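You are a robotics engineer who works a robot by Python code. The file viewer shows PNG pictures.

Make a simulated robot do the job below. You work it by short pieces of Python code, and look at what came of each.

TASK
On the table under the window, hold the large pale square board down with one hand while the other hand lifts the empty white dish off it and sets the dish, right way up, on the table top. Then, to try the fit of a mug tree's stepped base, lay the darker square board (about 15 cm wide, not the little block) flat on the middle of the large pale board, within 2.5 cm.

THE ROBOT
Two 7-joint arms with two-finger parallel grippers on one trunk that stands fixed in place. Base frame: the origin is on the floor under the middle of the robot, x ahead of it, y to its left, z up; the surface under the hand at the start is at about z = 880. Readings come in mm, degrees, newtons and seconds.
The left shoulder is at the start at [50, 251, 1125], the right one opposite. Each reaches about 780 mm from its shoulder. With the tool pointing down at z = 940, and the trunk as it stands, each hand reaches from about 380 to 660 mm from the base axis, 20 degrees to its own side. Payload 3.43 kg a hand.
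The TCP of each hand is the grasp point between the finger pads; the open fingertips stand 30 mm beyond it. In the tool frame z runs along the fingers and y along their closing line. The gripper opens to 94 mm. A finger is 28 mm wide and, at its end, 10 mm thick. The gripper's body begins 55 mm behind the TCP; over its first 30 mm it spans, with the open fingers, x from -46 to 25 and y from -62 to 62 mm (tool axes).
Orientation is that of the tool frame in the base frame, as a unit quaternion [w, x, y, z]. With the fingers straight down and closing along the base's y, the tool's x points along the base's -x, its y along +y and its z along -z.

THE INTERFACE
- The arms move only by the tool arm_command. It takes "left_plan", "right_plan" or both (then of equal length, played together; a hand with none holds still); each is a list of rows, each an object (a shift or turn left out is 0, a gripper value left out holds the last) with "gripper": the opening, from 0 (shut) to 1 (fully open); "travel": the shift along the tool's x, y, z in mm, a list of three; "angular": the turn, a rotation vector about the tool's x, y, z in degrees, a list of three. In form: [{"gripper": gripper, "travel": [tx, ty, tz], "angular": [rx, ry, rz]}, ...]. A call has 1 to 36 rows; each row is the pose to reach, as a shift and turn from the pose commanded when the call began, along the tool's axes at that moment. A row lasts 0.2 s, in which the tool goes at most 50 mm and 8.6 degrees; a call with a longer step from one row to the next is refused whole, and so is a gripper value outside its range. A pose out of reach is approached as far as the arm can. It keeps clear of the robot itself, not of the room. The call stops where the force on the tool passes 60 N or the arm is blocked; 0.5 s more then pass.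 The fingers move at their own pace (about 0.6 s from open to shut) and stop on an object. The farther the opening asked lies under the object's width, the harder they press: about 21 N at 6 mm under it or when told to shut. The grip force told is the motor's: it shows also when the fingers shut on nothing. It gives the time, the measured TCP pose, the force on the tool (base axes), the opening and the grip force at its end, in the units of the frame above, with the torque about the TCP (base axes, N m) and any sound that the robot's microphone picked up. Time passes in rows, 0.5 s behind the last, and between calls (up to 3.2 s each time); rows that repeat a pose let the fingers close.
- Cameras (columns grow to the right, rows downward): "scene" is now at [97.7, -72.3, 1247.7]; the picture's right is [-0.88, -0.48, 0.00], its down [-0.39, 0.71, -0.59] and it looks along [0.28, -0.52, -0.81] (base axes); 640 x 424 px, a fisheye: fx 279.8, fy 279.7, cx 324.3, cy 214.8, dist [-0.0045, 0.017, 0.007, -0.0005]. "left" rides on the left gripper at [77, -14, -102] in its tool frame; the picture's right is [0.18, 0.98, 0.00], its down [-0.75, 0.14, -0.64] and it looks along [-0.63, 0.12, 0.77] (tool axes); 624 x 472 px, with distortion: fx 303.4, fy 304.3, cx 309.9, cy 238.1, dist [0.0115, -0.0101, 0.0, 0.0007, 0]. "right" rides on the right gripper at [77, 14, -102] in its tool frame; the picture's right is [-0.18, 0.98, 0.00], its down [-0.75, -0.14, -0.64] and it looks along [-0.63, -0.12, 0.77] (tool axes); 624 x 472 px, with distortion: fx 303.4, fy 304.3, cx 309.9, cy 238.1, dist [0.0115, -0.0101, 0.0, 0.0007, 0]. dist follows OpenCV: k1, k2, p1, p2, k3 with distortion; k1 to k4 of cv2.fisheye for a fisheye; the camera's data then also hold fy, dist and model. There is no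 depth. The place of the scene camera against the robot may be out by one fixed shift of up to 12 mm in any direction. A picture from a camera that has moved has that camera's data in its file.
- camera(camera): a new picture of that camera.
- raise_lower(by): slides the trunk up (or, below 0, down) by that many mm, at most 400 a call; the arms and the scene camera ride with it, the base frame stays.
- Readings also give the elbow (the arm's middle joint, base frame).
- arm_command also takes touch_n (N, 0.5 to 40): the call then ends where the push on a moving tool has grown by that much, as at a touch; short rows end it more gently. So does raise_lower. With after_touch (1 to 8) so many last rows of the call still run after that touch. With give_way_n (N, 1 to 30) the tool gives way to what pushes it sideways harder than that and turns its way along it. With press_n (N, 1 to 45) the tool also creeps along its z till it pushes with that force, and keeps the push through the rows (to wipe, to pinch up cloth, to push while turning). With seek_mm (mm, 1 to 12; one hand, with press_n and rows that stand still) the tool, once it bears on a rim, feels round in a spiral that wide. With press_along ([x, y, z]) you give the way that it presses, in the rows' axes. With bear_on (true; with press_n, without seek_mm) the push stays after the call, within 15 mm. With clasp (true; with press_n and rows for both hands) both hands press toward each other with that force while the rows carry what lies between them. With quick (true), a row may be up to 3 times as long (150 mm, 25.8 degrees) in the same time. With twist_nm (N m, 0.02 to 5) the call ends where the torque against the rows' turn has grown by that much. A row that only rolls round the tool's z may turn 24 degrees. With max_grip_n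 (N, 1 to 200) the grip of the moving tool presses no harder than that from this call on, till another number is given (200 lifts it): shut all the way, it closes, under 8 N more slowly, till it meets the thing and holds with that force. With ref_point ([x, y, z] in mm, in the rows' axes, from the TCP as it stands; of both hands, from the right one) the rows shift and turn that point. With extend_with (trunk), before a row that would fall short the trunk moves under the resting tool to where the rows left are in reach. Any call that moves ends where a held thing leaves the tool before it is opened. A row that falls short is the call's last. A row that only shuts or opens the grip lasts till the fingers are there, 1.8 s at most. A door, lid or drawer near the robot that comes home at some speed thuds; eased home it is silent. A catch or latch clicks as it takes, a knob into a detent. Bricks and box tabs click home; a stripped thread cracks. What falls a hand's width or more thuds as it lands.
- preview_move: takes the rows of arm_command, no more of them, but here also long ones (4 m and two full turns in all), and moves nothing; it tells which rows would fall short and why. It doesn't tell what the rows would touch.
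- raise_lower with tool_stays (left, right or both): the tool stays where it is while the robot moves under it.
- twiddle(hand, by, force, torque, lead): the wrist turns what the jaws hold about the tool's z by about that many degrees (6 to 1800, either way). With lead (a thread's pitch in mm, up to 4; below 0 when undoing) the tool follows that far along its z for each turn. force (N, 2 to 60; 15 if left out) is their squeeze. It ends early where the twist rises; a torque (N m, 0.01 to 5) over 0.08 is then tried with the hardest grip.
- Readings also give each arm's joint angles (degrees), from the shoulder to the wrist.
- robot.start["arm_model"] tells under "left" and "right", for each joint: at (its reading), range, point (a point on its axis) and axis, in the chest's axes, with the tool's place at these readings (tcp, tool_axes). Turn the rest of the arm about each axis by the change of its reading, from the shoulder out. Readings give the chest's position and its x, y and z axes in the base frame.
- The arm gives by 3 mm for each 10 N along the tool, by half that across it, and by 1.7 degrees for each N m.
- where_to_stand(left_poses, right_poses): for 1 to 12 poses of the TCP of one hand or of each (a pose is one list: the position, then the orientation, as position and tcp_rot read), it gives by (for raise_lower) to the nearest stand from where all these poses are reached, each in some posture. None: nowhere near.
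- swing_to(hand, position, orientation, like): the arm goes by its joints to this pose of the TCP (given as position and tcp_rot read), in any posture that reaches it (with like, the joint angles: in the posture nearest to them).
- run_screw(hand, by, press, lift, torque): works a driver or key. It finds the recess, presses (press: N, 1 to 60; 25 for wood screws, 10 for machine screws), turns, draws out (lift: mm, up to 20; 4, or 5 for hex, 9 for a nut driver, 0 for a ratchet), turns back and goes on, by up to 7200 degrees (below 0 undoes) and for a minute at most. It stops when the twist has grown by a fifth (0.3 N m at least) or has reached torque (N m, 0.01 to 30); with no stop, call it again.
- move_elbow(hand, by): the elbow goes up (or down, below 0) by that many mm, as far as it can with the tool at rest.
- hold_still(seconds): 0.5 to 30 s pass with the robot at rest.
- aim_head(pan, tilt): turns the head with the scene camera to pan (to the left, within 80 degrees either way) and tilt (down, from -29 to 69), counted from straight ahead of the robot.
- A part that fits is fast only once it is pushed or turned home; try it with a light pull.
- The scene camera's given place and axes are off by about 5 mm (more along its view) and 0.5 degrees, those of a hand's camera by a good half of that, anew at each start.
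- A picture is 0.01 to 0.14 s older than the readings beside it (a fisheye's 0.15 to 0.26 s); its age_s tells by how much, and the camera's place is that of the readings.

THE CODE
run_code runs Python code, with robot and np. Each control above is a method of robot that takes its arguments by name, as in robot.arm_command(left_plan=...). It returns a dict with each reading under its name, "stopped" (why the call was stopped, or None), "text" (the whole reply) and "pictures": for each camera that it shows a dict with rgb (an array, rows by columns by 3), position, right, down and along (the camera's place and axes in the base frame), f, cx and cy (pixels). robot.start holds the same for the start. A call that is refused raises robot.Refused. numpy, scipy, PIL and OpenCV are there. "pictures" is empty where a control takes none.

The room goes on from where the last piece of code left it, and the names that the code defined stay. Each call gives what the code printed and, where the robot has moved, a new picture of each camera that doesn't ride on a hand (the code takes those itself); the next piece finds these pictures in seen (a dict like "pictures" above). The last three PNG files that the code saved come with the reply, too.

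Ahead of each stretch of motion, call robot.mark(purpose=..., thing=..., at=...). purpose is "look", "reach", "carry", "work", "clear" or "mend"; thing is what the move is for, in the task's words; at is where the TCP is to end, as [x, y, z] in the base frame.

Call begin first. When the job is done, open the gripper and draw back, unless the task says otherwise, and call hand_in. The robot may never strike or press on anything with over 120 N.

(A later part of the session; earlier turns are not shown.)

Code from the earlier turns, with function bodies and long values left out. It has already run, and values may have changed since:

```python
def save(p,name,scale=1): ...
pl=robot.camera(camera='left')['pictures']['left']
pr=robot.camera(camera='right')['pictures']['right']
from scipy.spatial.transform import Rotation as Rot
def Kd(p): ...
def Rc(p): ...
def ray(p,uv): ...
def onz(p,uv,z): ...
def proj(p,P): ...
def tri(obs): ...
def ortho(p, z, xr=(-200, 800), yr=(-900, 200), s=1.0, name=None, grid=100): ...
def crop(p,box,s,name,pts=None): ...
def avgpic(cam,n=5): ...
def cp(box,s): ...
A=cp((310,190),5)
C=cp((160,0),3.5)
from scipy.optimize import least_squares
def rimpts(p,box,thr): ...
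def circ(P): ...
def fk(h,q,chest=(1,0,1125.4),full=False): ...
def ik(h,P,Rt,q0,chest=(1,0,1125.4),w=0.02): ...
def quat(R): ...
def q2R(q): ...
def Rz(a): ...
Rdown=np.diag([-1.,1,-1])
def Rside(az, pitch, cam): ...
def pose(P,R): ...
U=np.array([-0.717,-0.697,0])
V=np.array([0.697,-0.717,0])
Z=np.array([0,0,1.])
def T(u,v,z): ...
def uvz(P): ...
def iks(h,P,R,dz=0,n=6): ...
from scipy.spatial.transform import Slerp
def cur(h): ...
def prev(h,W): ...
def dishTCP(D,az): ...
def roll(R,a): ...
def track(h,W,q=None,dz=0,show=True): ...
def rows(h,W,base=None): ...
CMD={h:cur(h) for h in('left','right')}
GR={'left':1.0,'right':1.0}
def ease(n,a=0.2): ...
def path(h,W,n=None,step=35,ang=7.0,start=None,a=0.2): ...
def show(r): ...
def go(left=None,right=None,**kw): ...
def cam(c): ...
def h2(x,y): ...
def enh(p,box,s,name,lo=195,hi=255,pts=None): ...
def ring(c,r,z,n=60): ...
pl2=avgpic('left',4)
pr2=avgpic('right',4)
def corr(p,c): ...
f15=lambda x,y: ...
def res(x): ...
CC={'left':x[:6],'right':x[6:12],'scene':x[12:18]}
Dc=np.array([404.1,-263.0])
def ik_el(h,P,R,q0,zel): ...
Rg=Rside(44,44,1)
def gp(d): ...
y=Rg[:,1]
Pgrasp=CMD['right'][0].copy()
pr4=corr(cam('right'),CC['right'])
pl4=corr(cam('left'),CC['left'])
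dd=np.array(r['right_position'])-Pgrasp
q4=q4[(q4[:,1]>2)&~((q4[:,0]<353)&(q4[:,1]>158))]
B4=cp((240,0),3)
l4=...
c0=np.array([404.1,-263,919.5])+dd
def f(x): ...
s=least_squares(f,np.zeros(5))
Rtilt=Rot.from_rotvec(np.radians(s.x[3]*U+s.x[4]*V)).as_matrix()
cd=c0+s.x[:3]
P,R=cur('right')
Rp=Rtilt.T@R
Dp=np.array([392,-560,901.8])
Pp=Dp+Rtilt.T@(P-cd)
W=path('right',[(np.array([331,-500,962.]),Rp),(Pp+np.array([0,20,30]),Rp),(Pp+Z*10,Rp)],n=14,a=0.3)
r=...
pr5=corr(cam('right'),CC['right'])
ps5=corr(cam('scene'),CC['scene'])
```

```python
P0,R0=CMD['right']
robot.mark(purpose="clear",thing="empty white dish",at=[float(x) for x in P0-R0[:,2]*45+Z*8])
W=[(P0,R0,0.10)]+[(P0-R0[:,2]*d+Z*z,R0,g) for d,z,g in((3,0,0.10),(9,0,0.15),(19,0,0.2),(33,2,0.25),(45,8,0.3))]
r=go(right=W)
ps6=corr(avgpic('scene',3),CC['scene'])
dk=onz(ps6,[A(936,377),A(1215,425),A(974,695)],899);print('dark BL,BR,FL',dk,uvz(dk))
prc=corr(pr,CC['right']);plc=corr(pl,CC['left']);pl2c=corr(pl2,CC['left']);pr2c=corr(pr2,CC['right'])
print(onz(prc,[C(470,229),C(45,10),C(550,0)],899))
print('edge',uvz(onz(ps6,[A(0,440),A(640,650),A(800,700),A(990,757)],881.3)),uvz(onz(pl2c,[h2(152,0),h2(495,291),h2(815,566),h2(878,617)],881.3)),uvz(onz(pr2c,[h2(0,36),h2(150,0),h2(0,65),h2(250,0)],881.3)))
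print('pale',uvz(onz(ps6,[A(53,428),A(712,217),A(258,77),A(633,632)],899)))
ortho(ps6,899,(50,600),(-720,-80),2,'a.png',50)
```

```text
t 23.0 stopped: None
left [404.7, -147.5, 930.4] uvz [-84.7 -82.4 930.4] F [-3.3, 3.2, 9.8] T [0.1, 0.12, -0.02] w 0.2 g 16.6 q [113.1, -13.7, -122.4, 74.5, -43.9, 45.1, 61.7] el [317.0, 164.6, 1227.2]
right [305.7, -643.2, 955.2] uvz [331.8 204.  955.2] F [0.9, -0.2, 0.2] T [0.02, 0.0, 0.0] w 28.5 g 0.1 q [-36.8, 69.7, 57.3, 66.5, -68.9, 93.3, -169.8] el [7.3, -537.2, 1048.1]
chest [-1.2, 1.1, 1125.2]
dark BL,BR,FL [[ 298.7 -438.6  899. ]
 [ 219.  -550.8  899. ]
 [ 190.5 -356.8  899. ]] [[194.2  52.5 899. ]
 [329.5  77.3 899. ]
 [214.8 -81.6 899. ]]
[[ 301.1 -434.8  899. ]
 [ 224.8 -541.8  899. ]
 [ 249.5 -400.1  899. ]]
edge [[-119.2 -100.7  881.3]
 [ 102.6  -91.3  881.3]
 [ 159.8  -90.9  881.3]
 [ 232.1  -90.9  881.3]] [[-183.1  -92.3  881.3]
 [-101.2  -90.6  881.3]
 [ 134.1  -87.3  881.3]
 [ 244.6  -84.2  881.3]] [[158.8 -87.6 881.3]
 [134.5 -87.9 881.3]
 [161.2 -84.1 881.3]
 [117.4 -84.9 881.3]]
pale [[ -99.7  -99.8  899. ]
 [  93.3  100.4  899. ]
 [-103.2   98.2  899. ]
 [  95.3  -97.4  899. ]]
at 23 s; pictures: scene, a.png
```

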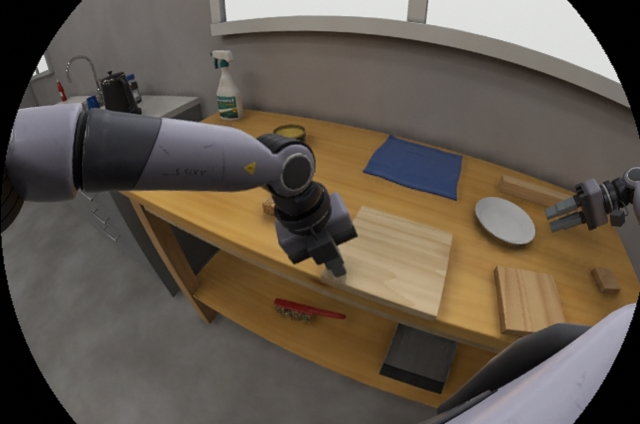

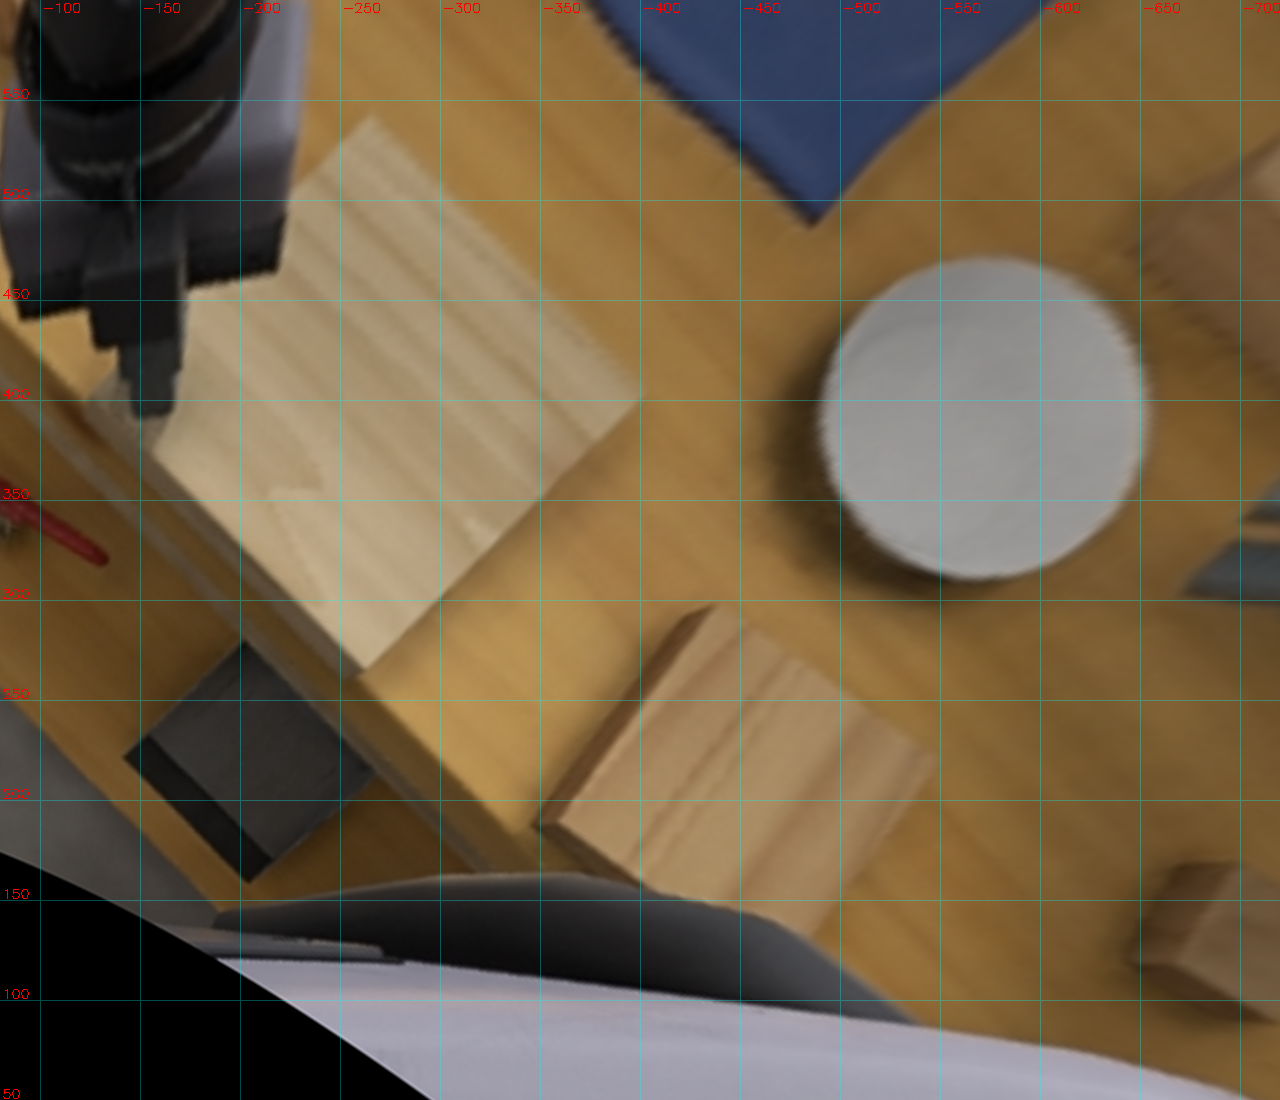

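```python
def ev(a): return np.array([np.cos(np.radians(a)),np.sin(np.radians(a)),0])
apex=np.array([223.2,-545.3,0]);dg=99.8
Rc0=Rz(dg)@Rdown;print(Rc0[:,0])
Pc0=apex+ev(dg)*13+Z*950
Rk=Rside(-92,0,1);Pk=T(137,-125,890.3)
body=np.array([[x,y,z] for x in(-46,25) for y in(-62,62) for z in(-55,-110)]+[[x,y,z] for x in(55,100) for y in(-36,8) for z in(-80,-125)]+[[x,y,30] for x in(-14,14) for y in(-10,10)])
def clear(W):
    out=[]
    for w in W:
        b=body.copy();g=w[2] if len(w)>2 and w[2] is not None else GR['left'];b[-4:,1]=np.sign(b[-4:,1])*(10+47*g)
        p=uvz(w[0]+b@w[1].T)
        top=np.where(abs(p[:,0])<105,899,881.3);edge=np.where(abs(p[:,0])<105,-98,-89)
        out.append(np.hypot(np.maximum(0,edge-p[:,1]),np.maximum(0,p[:,2]-top)).min())
    return np.array(out)
P0,R0=CMD['left']
WL=path('left',[(P0+np.array([-6,6,35]),Rside(-95,66,1),0.05),(np.array([320,-140,965.]),Rside(-94,35,1),0.3),(np.array([240,-175,905.]),Rside(-92,5,1),0.5),(Pk-62*Rk[:,2],Rk,0.5)],n=22,a=0.15)
P1,R1=CMD['right']
Rm=Slerp([0,1],Rot.from_matrix([R1,Rc0]))(0.5).as_matrix()
WR=path('right',[(np.array([265,-600,985.]),Rm,0.6),(Pc0,Rc0,0.85)],n=22,a=0.15)
print(clear(WL));print(Pk)
print('max ang',max(np.degrees(Rot.from_matrix(WR[i][1].T@WR[i+1][1]).magnitude()) for i in range(21)))
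Cd1=T(195,-63,0);dg1=89.8;Pc1=Cd1-ev(dg1)*(95.5-27.2)+Z*915;Rc1=Rz(dg1)@Rdown
print(robot.preview_move(left_plan=rows('left',WL+[WL[-1],WL[-1],(Pk,Rk),(Pk+Z*32,Rk),(T(-60,-135,922),Rk),(T(-60,-135,908),Rk)]),right_plan=rows('right',WR+[(Pc0-Z*35,Rc0),(Pc1,Rc1)]+[(Pc1+Z*90-ev(90)*20,Rc1)]*4))['text'])
track('right',WR[3::6]+[(Pc1,Rc1)]);track('left',WL[3::6])
```

```text
[ 0.2 -1.   0. ]
[ 5.5 19.  33.4 33.8 33.  32.6 31.8 33.  35.2 39.1 43.  45.5 46.3 46.5 47.6 49.3 50.3 50.7 49.6 44.7 40.7 39. ]
[ 216.  -271.5  890.3]
max ang 7.69734324765586
right hand would fall short: row 3, 4, 5, 6, 7, 8, 9, 10, 11, 12, 13, 14, 15, 16, 17, 18, 19, 20, 21, 22, 23, 24, 25, 26, 27, 28 (row 3: joint 7 at its end (1 is at the shoulder); short by 7.0 mm and 6.0 degrees; another posture of the arm reaches the last pose; with extend_with the robot looks for a place from which the rows are in reach)
[ 295.6 -633.8  968.6] [  -9.4   62.2   54.6   74.5  -89.7  113.8 -171. ] 33.4 elbow [  39.9 -520.8 1000.3]
[ 269.4 -605.4  984.7] [ -29.2   67.5   61.6  100.2  -81.4  114.  -171. ] 134.3 elbow [   9.4 -531.7 1035.2]
[ 242.4 -568.2  975.3] [ -51.6   80.8   66.1  132.3  -88.8  114.  -171. ] 217.7 elbow [  30.5 -546.7 1100.3]
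[ 221.  -532.5  950. ] [ -20.6  146.   -57.4  111.1 -163.   -35.5 -171. ] 57.0 elbow [ 142.3 -430.4 1343.7]
[ 217.4 -424.6  915. ] [ -14.2  146.   -50.2  140.4 -163.    -1.8 -164.4] 47.4 elbow [ 119.5 -429.1 1353. ]
[ 394.1 -141.2  965.4] [ 98.4  -1.1 -98.1  82.3 -73.6  56.5  74.9] 0.0 elbow [ 343.1  226.5 1166.1]
[ 330.2 -140.   965.1] [ 88.3  12.  -96.2 106.4 -94.1  32.9  90.9] 0.0 elbow [ 343.8  294.9 1114.4]
[ 265.7 -157.4  927.8] [  52.    15.6  -85.8  114.1 -130.5   23.1   94.2] 0.0 elbow [279.6 313.3 946.5]
[ 218.2 -209.5  890.3] [  35.2    7.   -88.4  101.9 -139.     4.9   84.6] 0.0 elbow [221.  268.9 882.3]
at 23 s; pictures: scene
```

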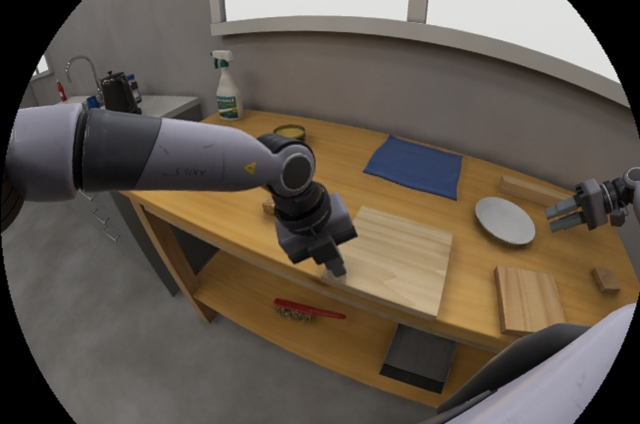

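```python
Rc0=Rz(dg-180)@Rdown;Rc1=Rz(dg1-180)@Rdown
Rm=Slerp([0,1],Rot.from_matrix([R1,Rc0]))(0.5).as_matrix()
WR=path('right',[(np.array([260,-600,968.]),Rm,0.6),(Pc0,Rc0,0.85)],n=22,a=0.3)
Rf=Rz(-45.2)@Rdown
print(robot.preview_move(left_plan=rows('left',WL+[WL[-1],WL[-1],(Pk,Rk),(Pk+Z*32,Rk),(T(-60,-135,922),Rk),(T(-60,-135,908),Rk)]),right_plan=rows('right',WR+[(Pc0-Z*35,Rc0),(Pc1,Rc1)]+[(Pc1+Z*90-ev(90)*20,Rc1)]*4))['text'])
prev('right',WR+[(Pc0-Z*35,Rc0),(Pc1,Rc1),(Pc1+Z*90,Rc1),(T(0,-20,1000),Rf),(T(-4,-170,980),Rf),(T(-4,-170,933),Rf),(T(-4,-82,933),Rf)])
track('right',WR[3::6]+[(Pc1,Rc1),(T(0,-20,1000),Rf),(T(-4,-170,933),Rf)])
```

```text
every row is in reach
every row is in reach
[ 297.4 -637.   958.7] [ -38.4   67.6   61.7   72.8  -74.2   94.3 -162.3] 0.1 elbow [  -4.3 -531.8 1043. ]
[ 265.2 -606.3  967.8] [ -45.7   62.1   72.    93.3  -87.3   99.3 -137.6] 0.1 elbow [ -34.4 -522.  1035.3]
[ 235.3 -562.   961. ] [ -50.1   60.    73.2  111.   -96.2  106.9 -112.8] 0.1 elbow [ -48.8 -517.4 1035.9]
[ 221.  -532.5  950. ] [-52.1  60.6  70.4 119.2 -99.  110.9 -98.6] 0.1 elbow [ -49.6 -518.4 1040.1]
[ 217.4 -424.6  915. ] [ -50.2   60.4   56.7  138.8 -100.5  105.4  -66.5] 0.2 elbow [ -46.1 -517.  1031.9]
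[ 387.5 -251.3 1000. ] [-46.  130.8  49.1 115.9 -67.   74.6 -81.3] 0.1 elbow [ 206.2 -465.3 1258.8]
[ 285.8 -140.9  933. ] [-59.6 146.   59.2 135.1 -80.1  64.  -42.8] 0.3 elbow [ 275.1 -402.3 1246. ]
at 23 s; pictures: scene
```

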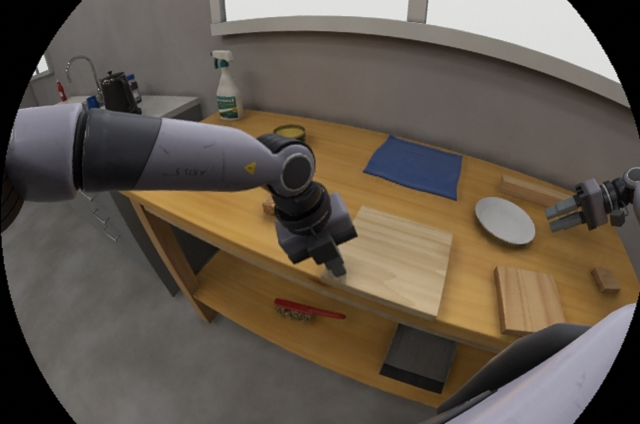

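```python
robot.mark(purpose="reach",thing="darker square board",at=[float(x) for x in Pc0-Z*35])
r=go(WL,WR)
pl7=corr(cam('left'),CC['left']);pr7=corr(cam('right'),CC['right'])
save(pl7,'l.png',2);save(pr7,'r.png',2)
ortho(pr7,899,(50,400),(-680,-330),3,'a.png',50)
```

```text
t 28.0 stopped: None
left [216.5, -208.3, 885.6] uvz [  92.6 -170.   885.6] F [0.2, 0.1, 0.4] T [-0.01, -0.04, 0.01] w 46.6 g 0.0 q [74.4, -5.8, -126.9, 101.8, -68.5, -39.2, 50.2] el [330.2, 206.0, 1033.6]
right [221.8, -532.9, 949.8] uvz [315.1  66.5 949.8] F [-0.7, -0.1, 0.7] T [0.0, 0.03, 0.03] w 80.5 g 0.0 q [-57.6, 61.4, 73.4, 119.4, -97.6, 108.3, -97.9] el [-53.2, -518.9, 1051.2]
chest [0.1, 0.2, 1125.0]
at 28 s; pictures: scene, l.png, r.png, a.png
```

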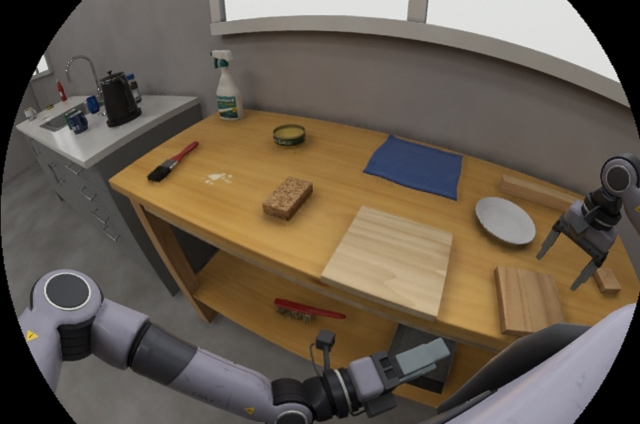

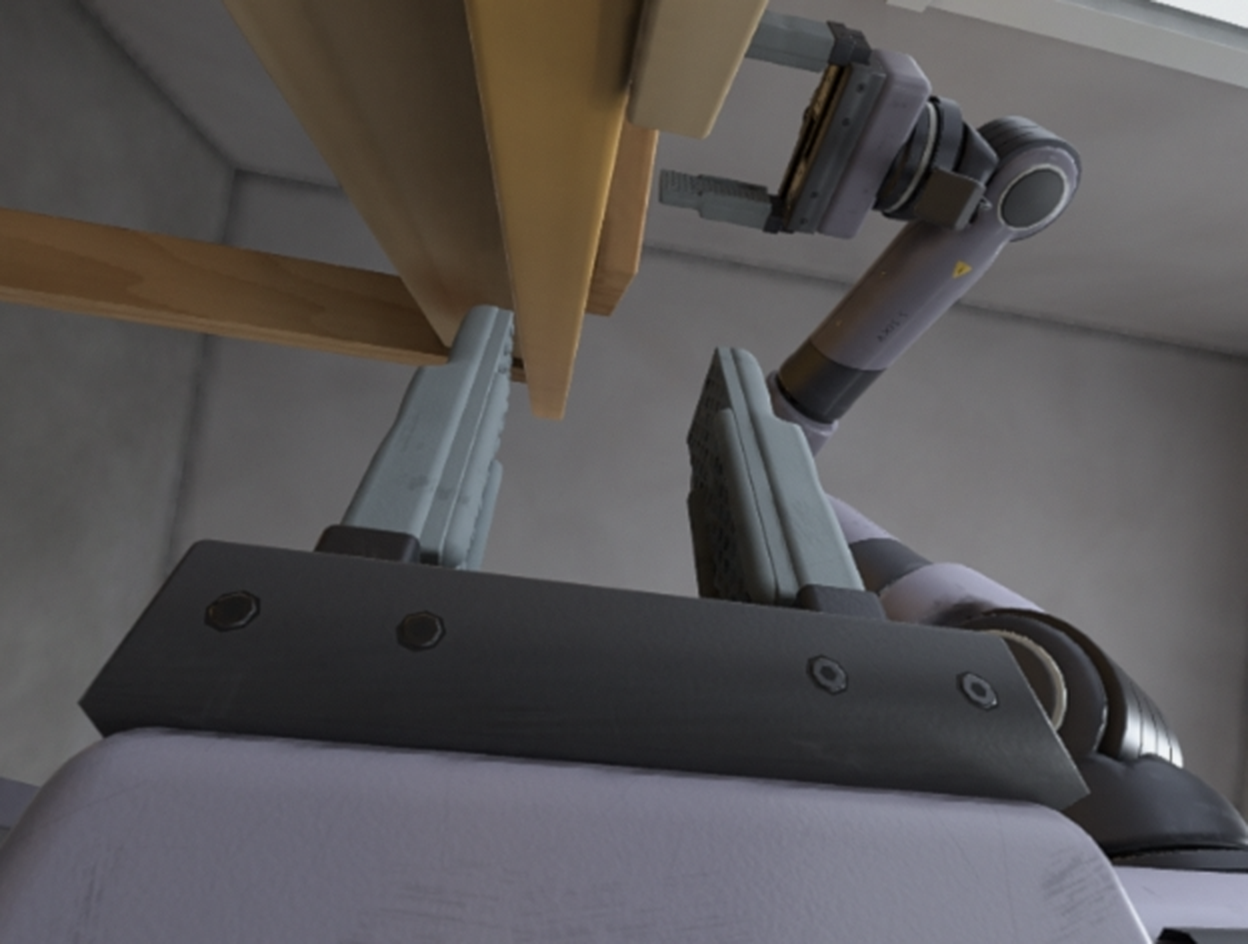

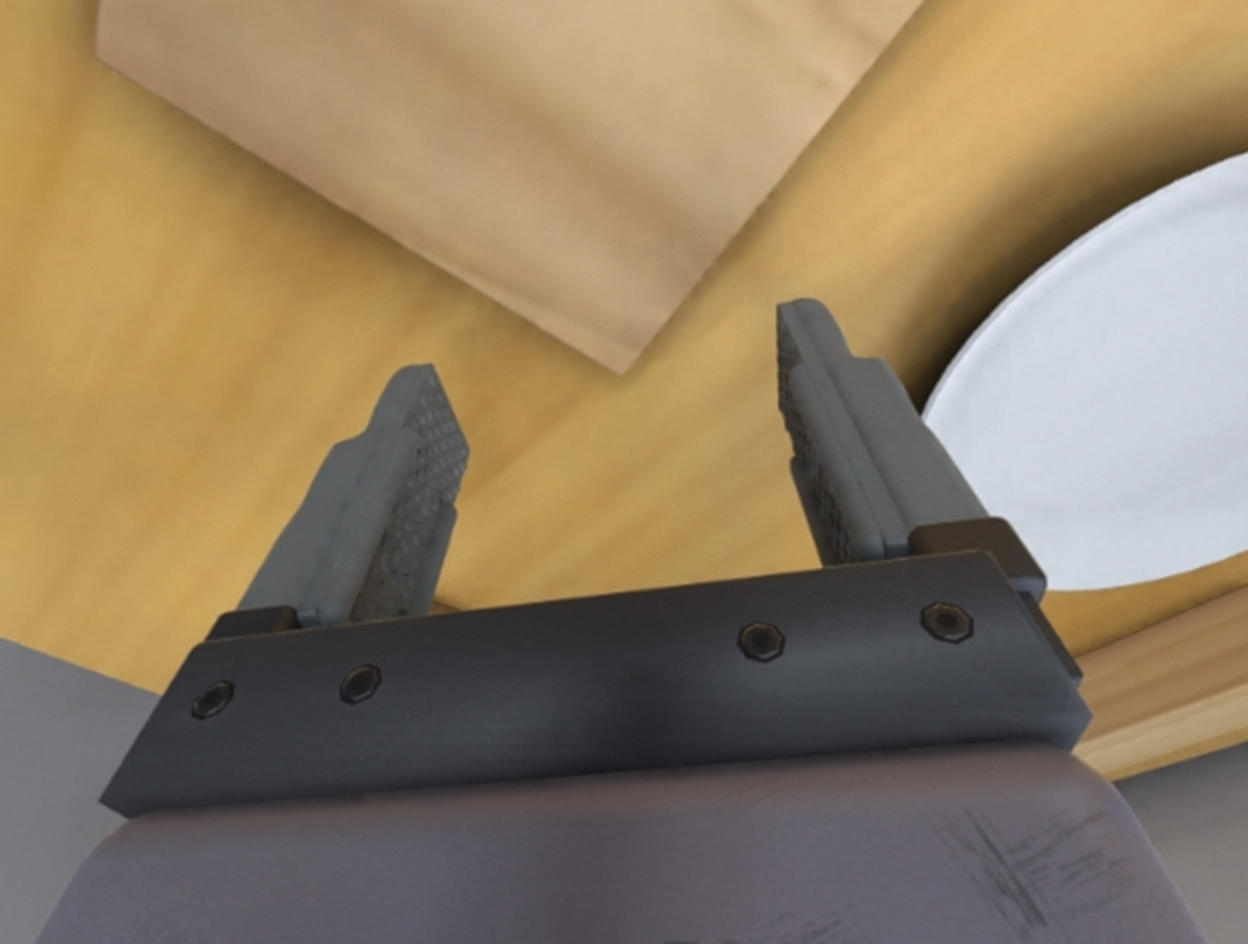

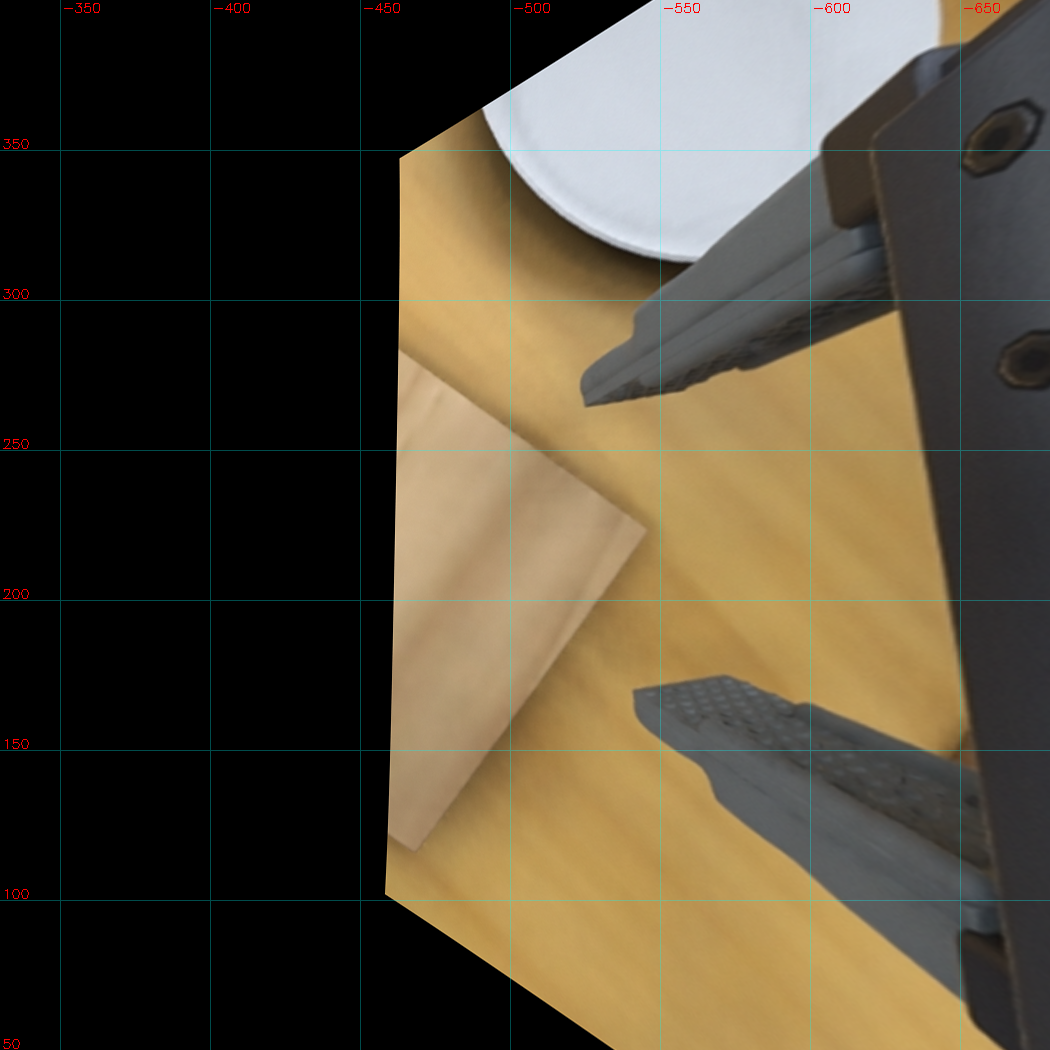

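```python
Cd1=T(195,-63,0);Pc1=Cd1-ev(dg1)*(94.4-27.2)+Z*915
robot.mark(purpose="work",thing="slide the darker square board over the table edge",at=[float(x) for x in Pc1])
Pa=apex+ev(dg)*27+Z*915
W=[(Pc0-Z*8,Rc0),(Pc0-Z*21+ev(dg)*1,Rc0),(Pc0-Z*31+ev(dg)*3,Rc0),(Pc0-Z*35+ev(dg)*7,Rc0),(Pc0-Z*35+ev(dg)*11,Rc0),(Pa,Rc0)]
W+=path('right',[(Pc1,Rc1)],n=11,start=(Pa,Rc0),a=0.3)
r=go(right=W)
pl8=corr(cam('left'),CC['left']);pr8=corr(cam('right'),CC['right']);ps8=corr(cam('scene'),CC['scene'])
save(pl8,'l.png',2);save(pr8,'r.png',2)
ortho(ps8,899,(50,600),(-720,-80),2,'a.png',50)
```

```text
t 32.0 stopped: None
left [216.5, -208.2, 885.6] uvz [  92.6 -170.   885.6] F [-1.0, 0.5, 1.2] T [0.03, 0.04, -0.01] w 46.6 g 0.1 q [74.4, -5.8, -127.0, 101.8, -68.6, -39.3, 50.3] el [330.2, 206.0, 1033.6]
right [217.5, -423.2, 913.4] uvz [241.7 -15.2 913.4] F [-0.4, -0.6, -0.2] T [0.01, 0.01, -0.02] w 79.9 g 0.2 q [-51.4, 61.0, 56.9, 139.2, -100.6, 104.8, -65.4] el [-43.8, -520.4, 1036.3]
chest [0.2, 0.2, 1126.3]
at 32 s; pictures: scene, l.png, r.png, a.png
```

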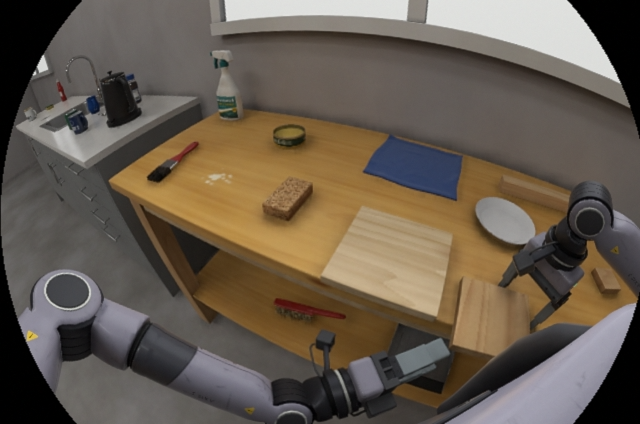

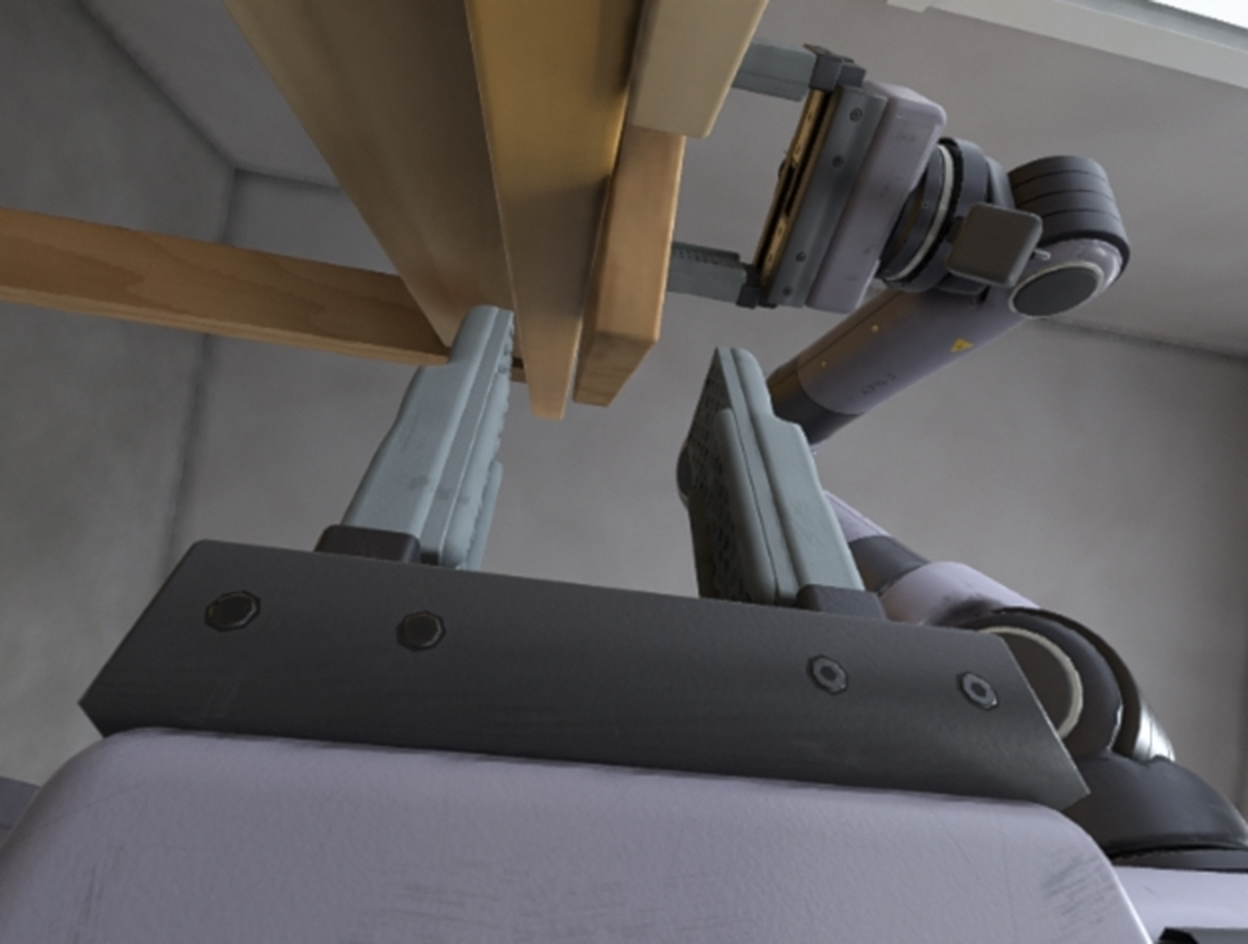

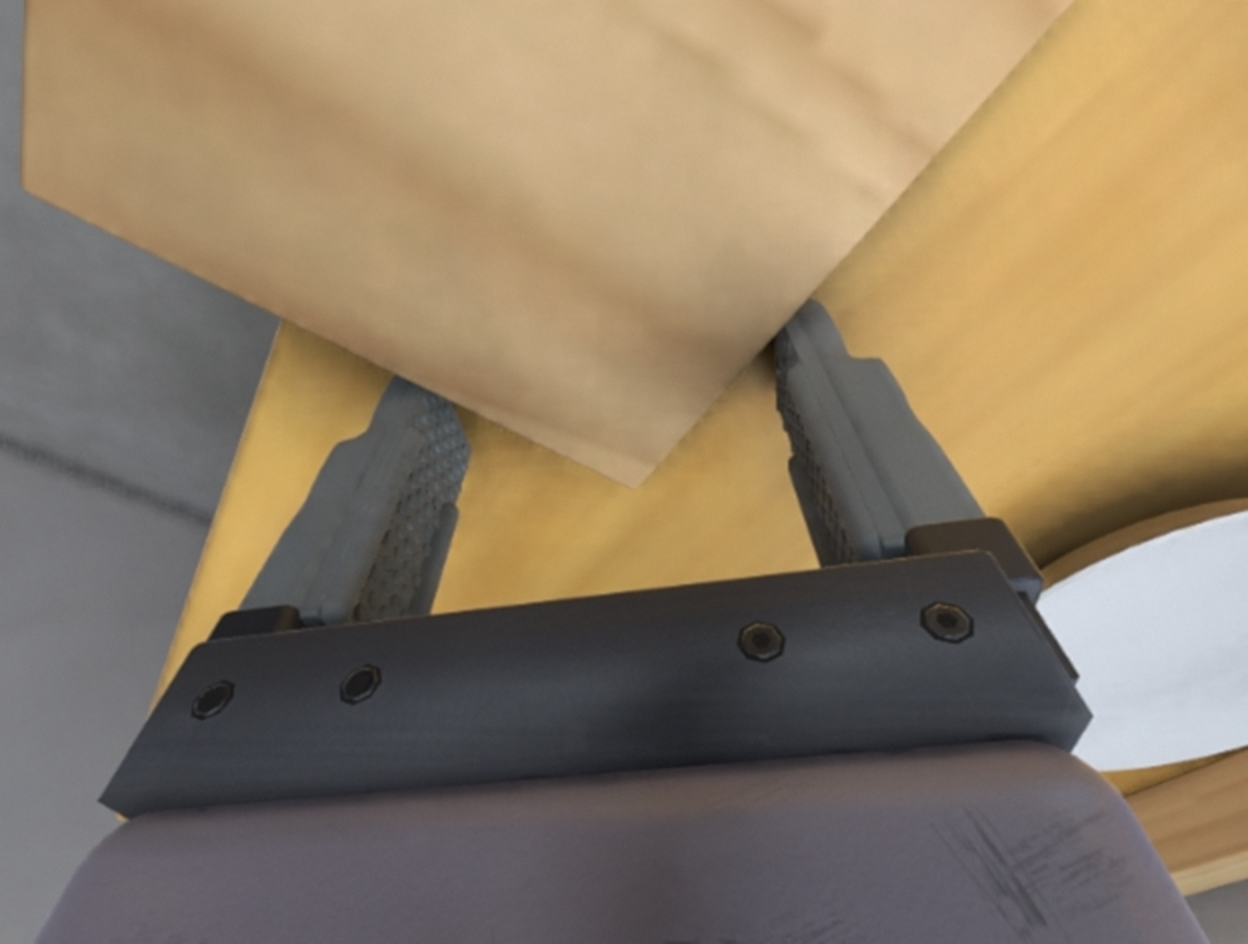

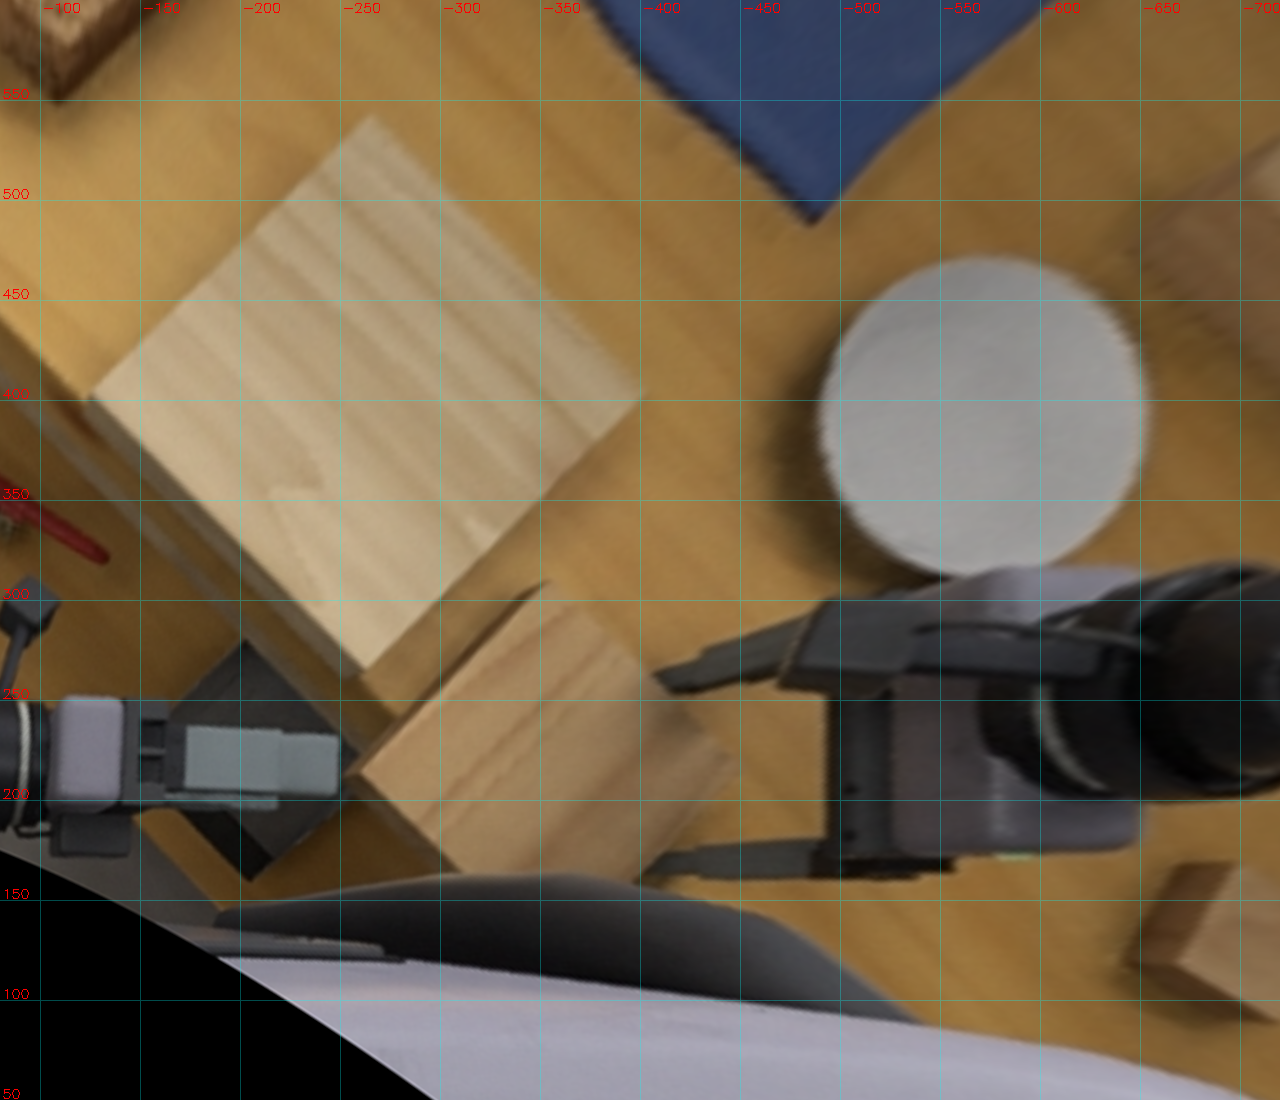

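```python
c=onz(pr8,[h2(636,489),h2(21,186),h2(1072,0)],899);print('BR,FR,back edge',c,uvz(c))
print('table edge',uvz(onz(pr8,[h2(280,322),h2(155,700)],880)))
e1=c[1]-c[0];L=np.linalg.norm(e1);e1/=L;e2=np.cross(e1,Z);print(L,e1*100,e2*100)
Cd=c[0]+(e1+e2)*L/2;FLd=c[0]+(e1+e2)*L;print('centre',Cd,uvz(Cd),'FL',FLd,uvz(FLd))
print('proj FL',proj(pl8,[FLd,FLd-Z*18])*2,'seen',(657,343),(594,332))
print('left axes',cur('left')[1]*100)
Pk=T(136,-125,890.3)
W=[(Pk,Rk),(Pk+Z*32,Rk),(T(-62,-135,922),Rk),(T(-62,-135,908),Rk),(T(-62,-135,908)-60*Rk[:,2],Rk)]
P1,R1=CMD['right']
print(robot.preview_move(left_plan=rows('left',W),right_plan=rows('right',[(P1+np.array([20,-25,70]),R1)]*5))['text'])
print(uvz(Pk+np.array([[14,0,30],[-14,0,30]])@Rk.T),Rk.T@(FLd-Pk))
```

```text
BR,FR,back edge [[ 221.  -447.4  899. ]
 [ 126.4 -355.3  899. ]
 [ 302.3 -363.8  899. ]] [[ 256.1    4.6  899. ]
 [ 259.7 -127.4  899. ]
 [ 139.5    1.4  899. ]]
table edge [[274.7 -86.3 880. ]
 [483.4 -83.7 880. ]]
132.0815568010717 [-71.6  69.8   0. ] [69.8 71.6 -0. ]
centre [ 219.8 -354.   899. ] [191.9 -63.2 899. ] FL [ 218.5 -260.7  899. ] [ 127.7 -131.   899. ]
proj FL [[657.8 335.1]
 [593.9 324.3]] seen (657, 343) (594, 332)
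left axes [[ 99.9  -0.3  -3.4]
 [ -3.4  -0.3 -99.9]
 [  0.3 100.   -0.3]]
every row is in reach
[[ 147.9  -94.1  890.3]
 [ 167.3 -114.3  890.3]] [  1.4   8.7 -10.2]
at 32 s; pictures: scene
```

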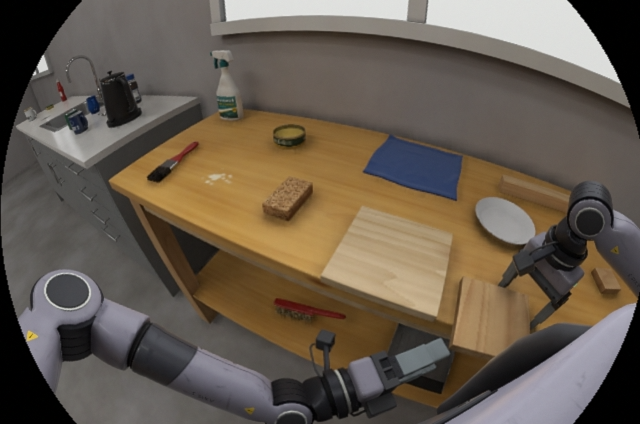

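```python
robot.mark(purpose="reach",thing="darker square board",at=[float(x) for x in Pk])
P1,R1=CMD['right']
WR=path('right',[(P1+np.array([0,-9,6]),R1),(P1+np.array([10,-10,55]),R1),(T(120,10,1010),Rf)],n=12,a=0.35)
WL=path('left',[(Pk-40*Rk[:,2],Rk,0.45),(Pk,Rk,0.36)],n=9,a=0.3)
WL+=[(Pk,Rk,0.2),(Pk,Rk,0.0),(Pk,Rk,0.0)]
print(robot.preview_move(left_plan=rows('left',WL),right_plan=rows('right',WR))['text'])
r=go(WL,WR)
pl9=corr(cam('left'),CC['left']);pr9=corr(cam('right'),CC['right']);ps9=corr(cam('scene'),CC['scene'])
save(pl9,'l.png',2);save(pr9,'r.png',2)
ortho(ps9,899,(50,600),(-720,-80),2,'a.png',50)
```

```text
every row is in reach
t 35.1 stopped: None
left [218.2, -271.5, 891.4] uvz [ 135.5 -123.5  891.4] F [0.4, -1.3, 0.5] T [-0.03, 0.0, -0.02] w 23.0 g 21.0 q [66.5, -12.3, -118.6, 89.6, -69.9, -29.6, 49.0] el [308.8, 170.8, 1004.4]
right [324.2, -356.4, 1008.4] uvz [ 118.6   11.3 1008.4] F [0.2, 0.6, -0.5] T [0.01, 0.01, 0.01] w 79.9 g 0.1 q [-47.3, 99.7, 60.1, 125.8, -77.3, 96.5, -90.3] el [106.3, -541.1, 1161.8]
chest [0.2, 0.2, 1126.3]
at 35 s; pictures: scene, l.png, r.png, a.png
```

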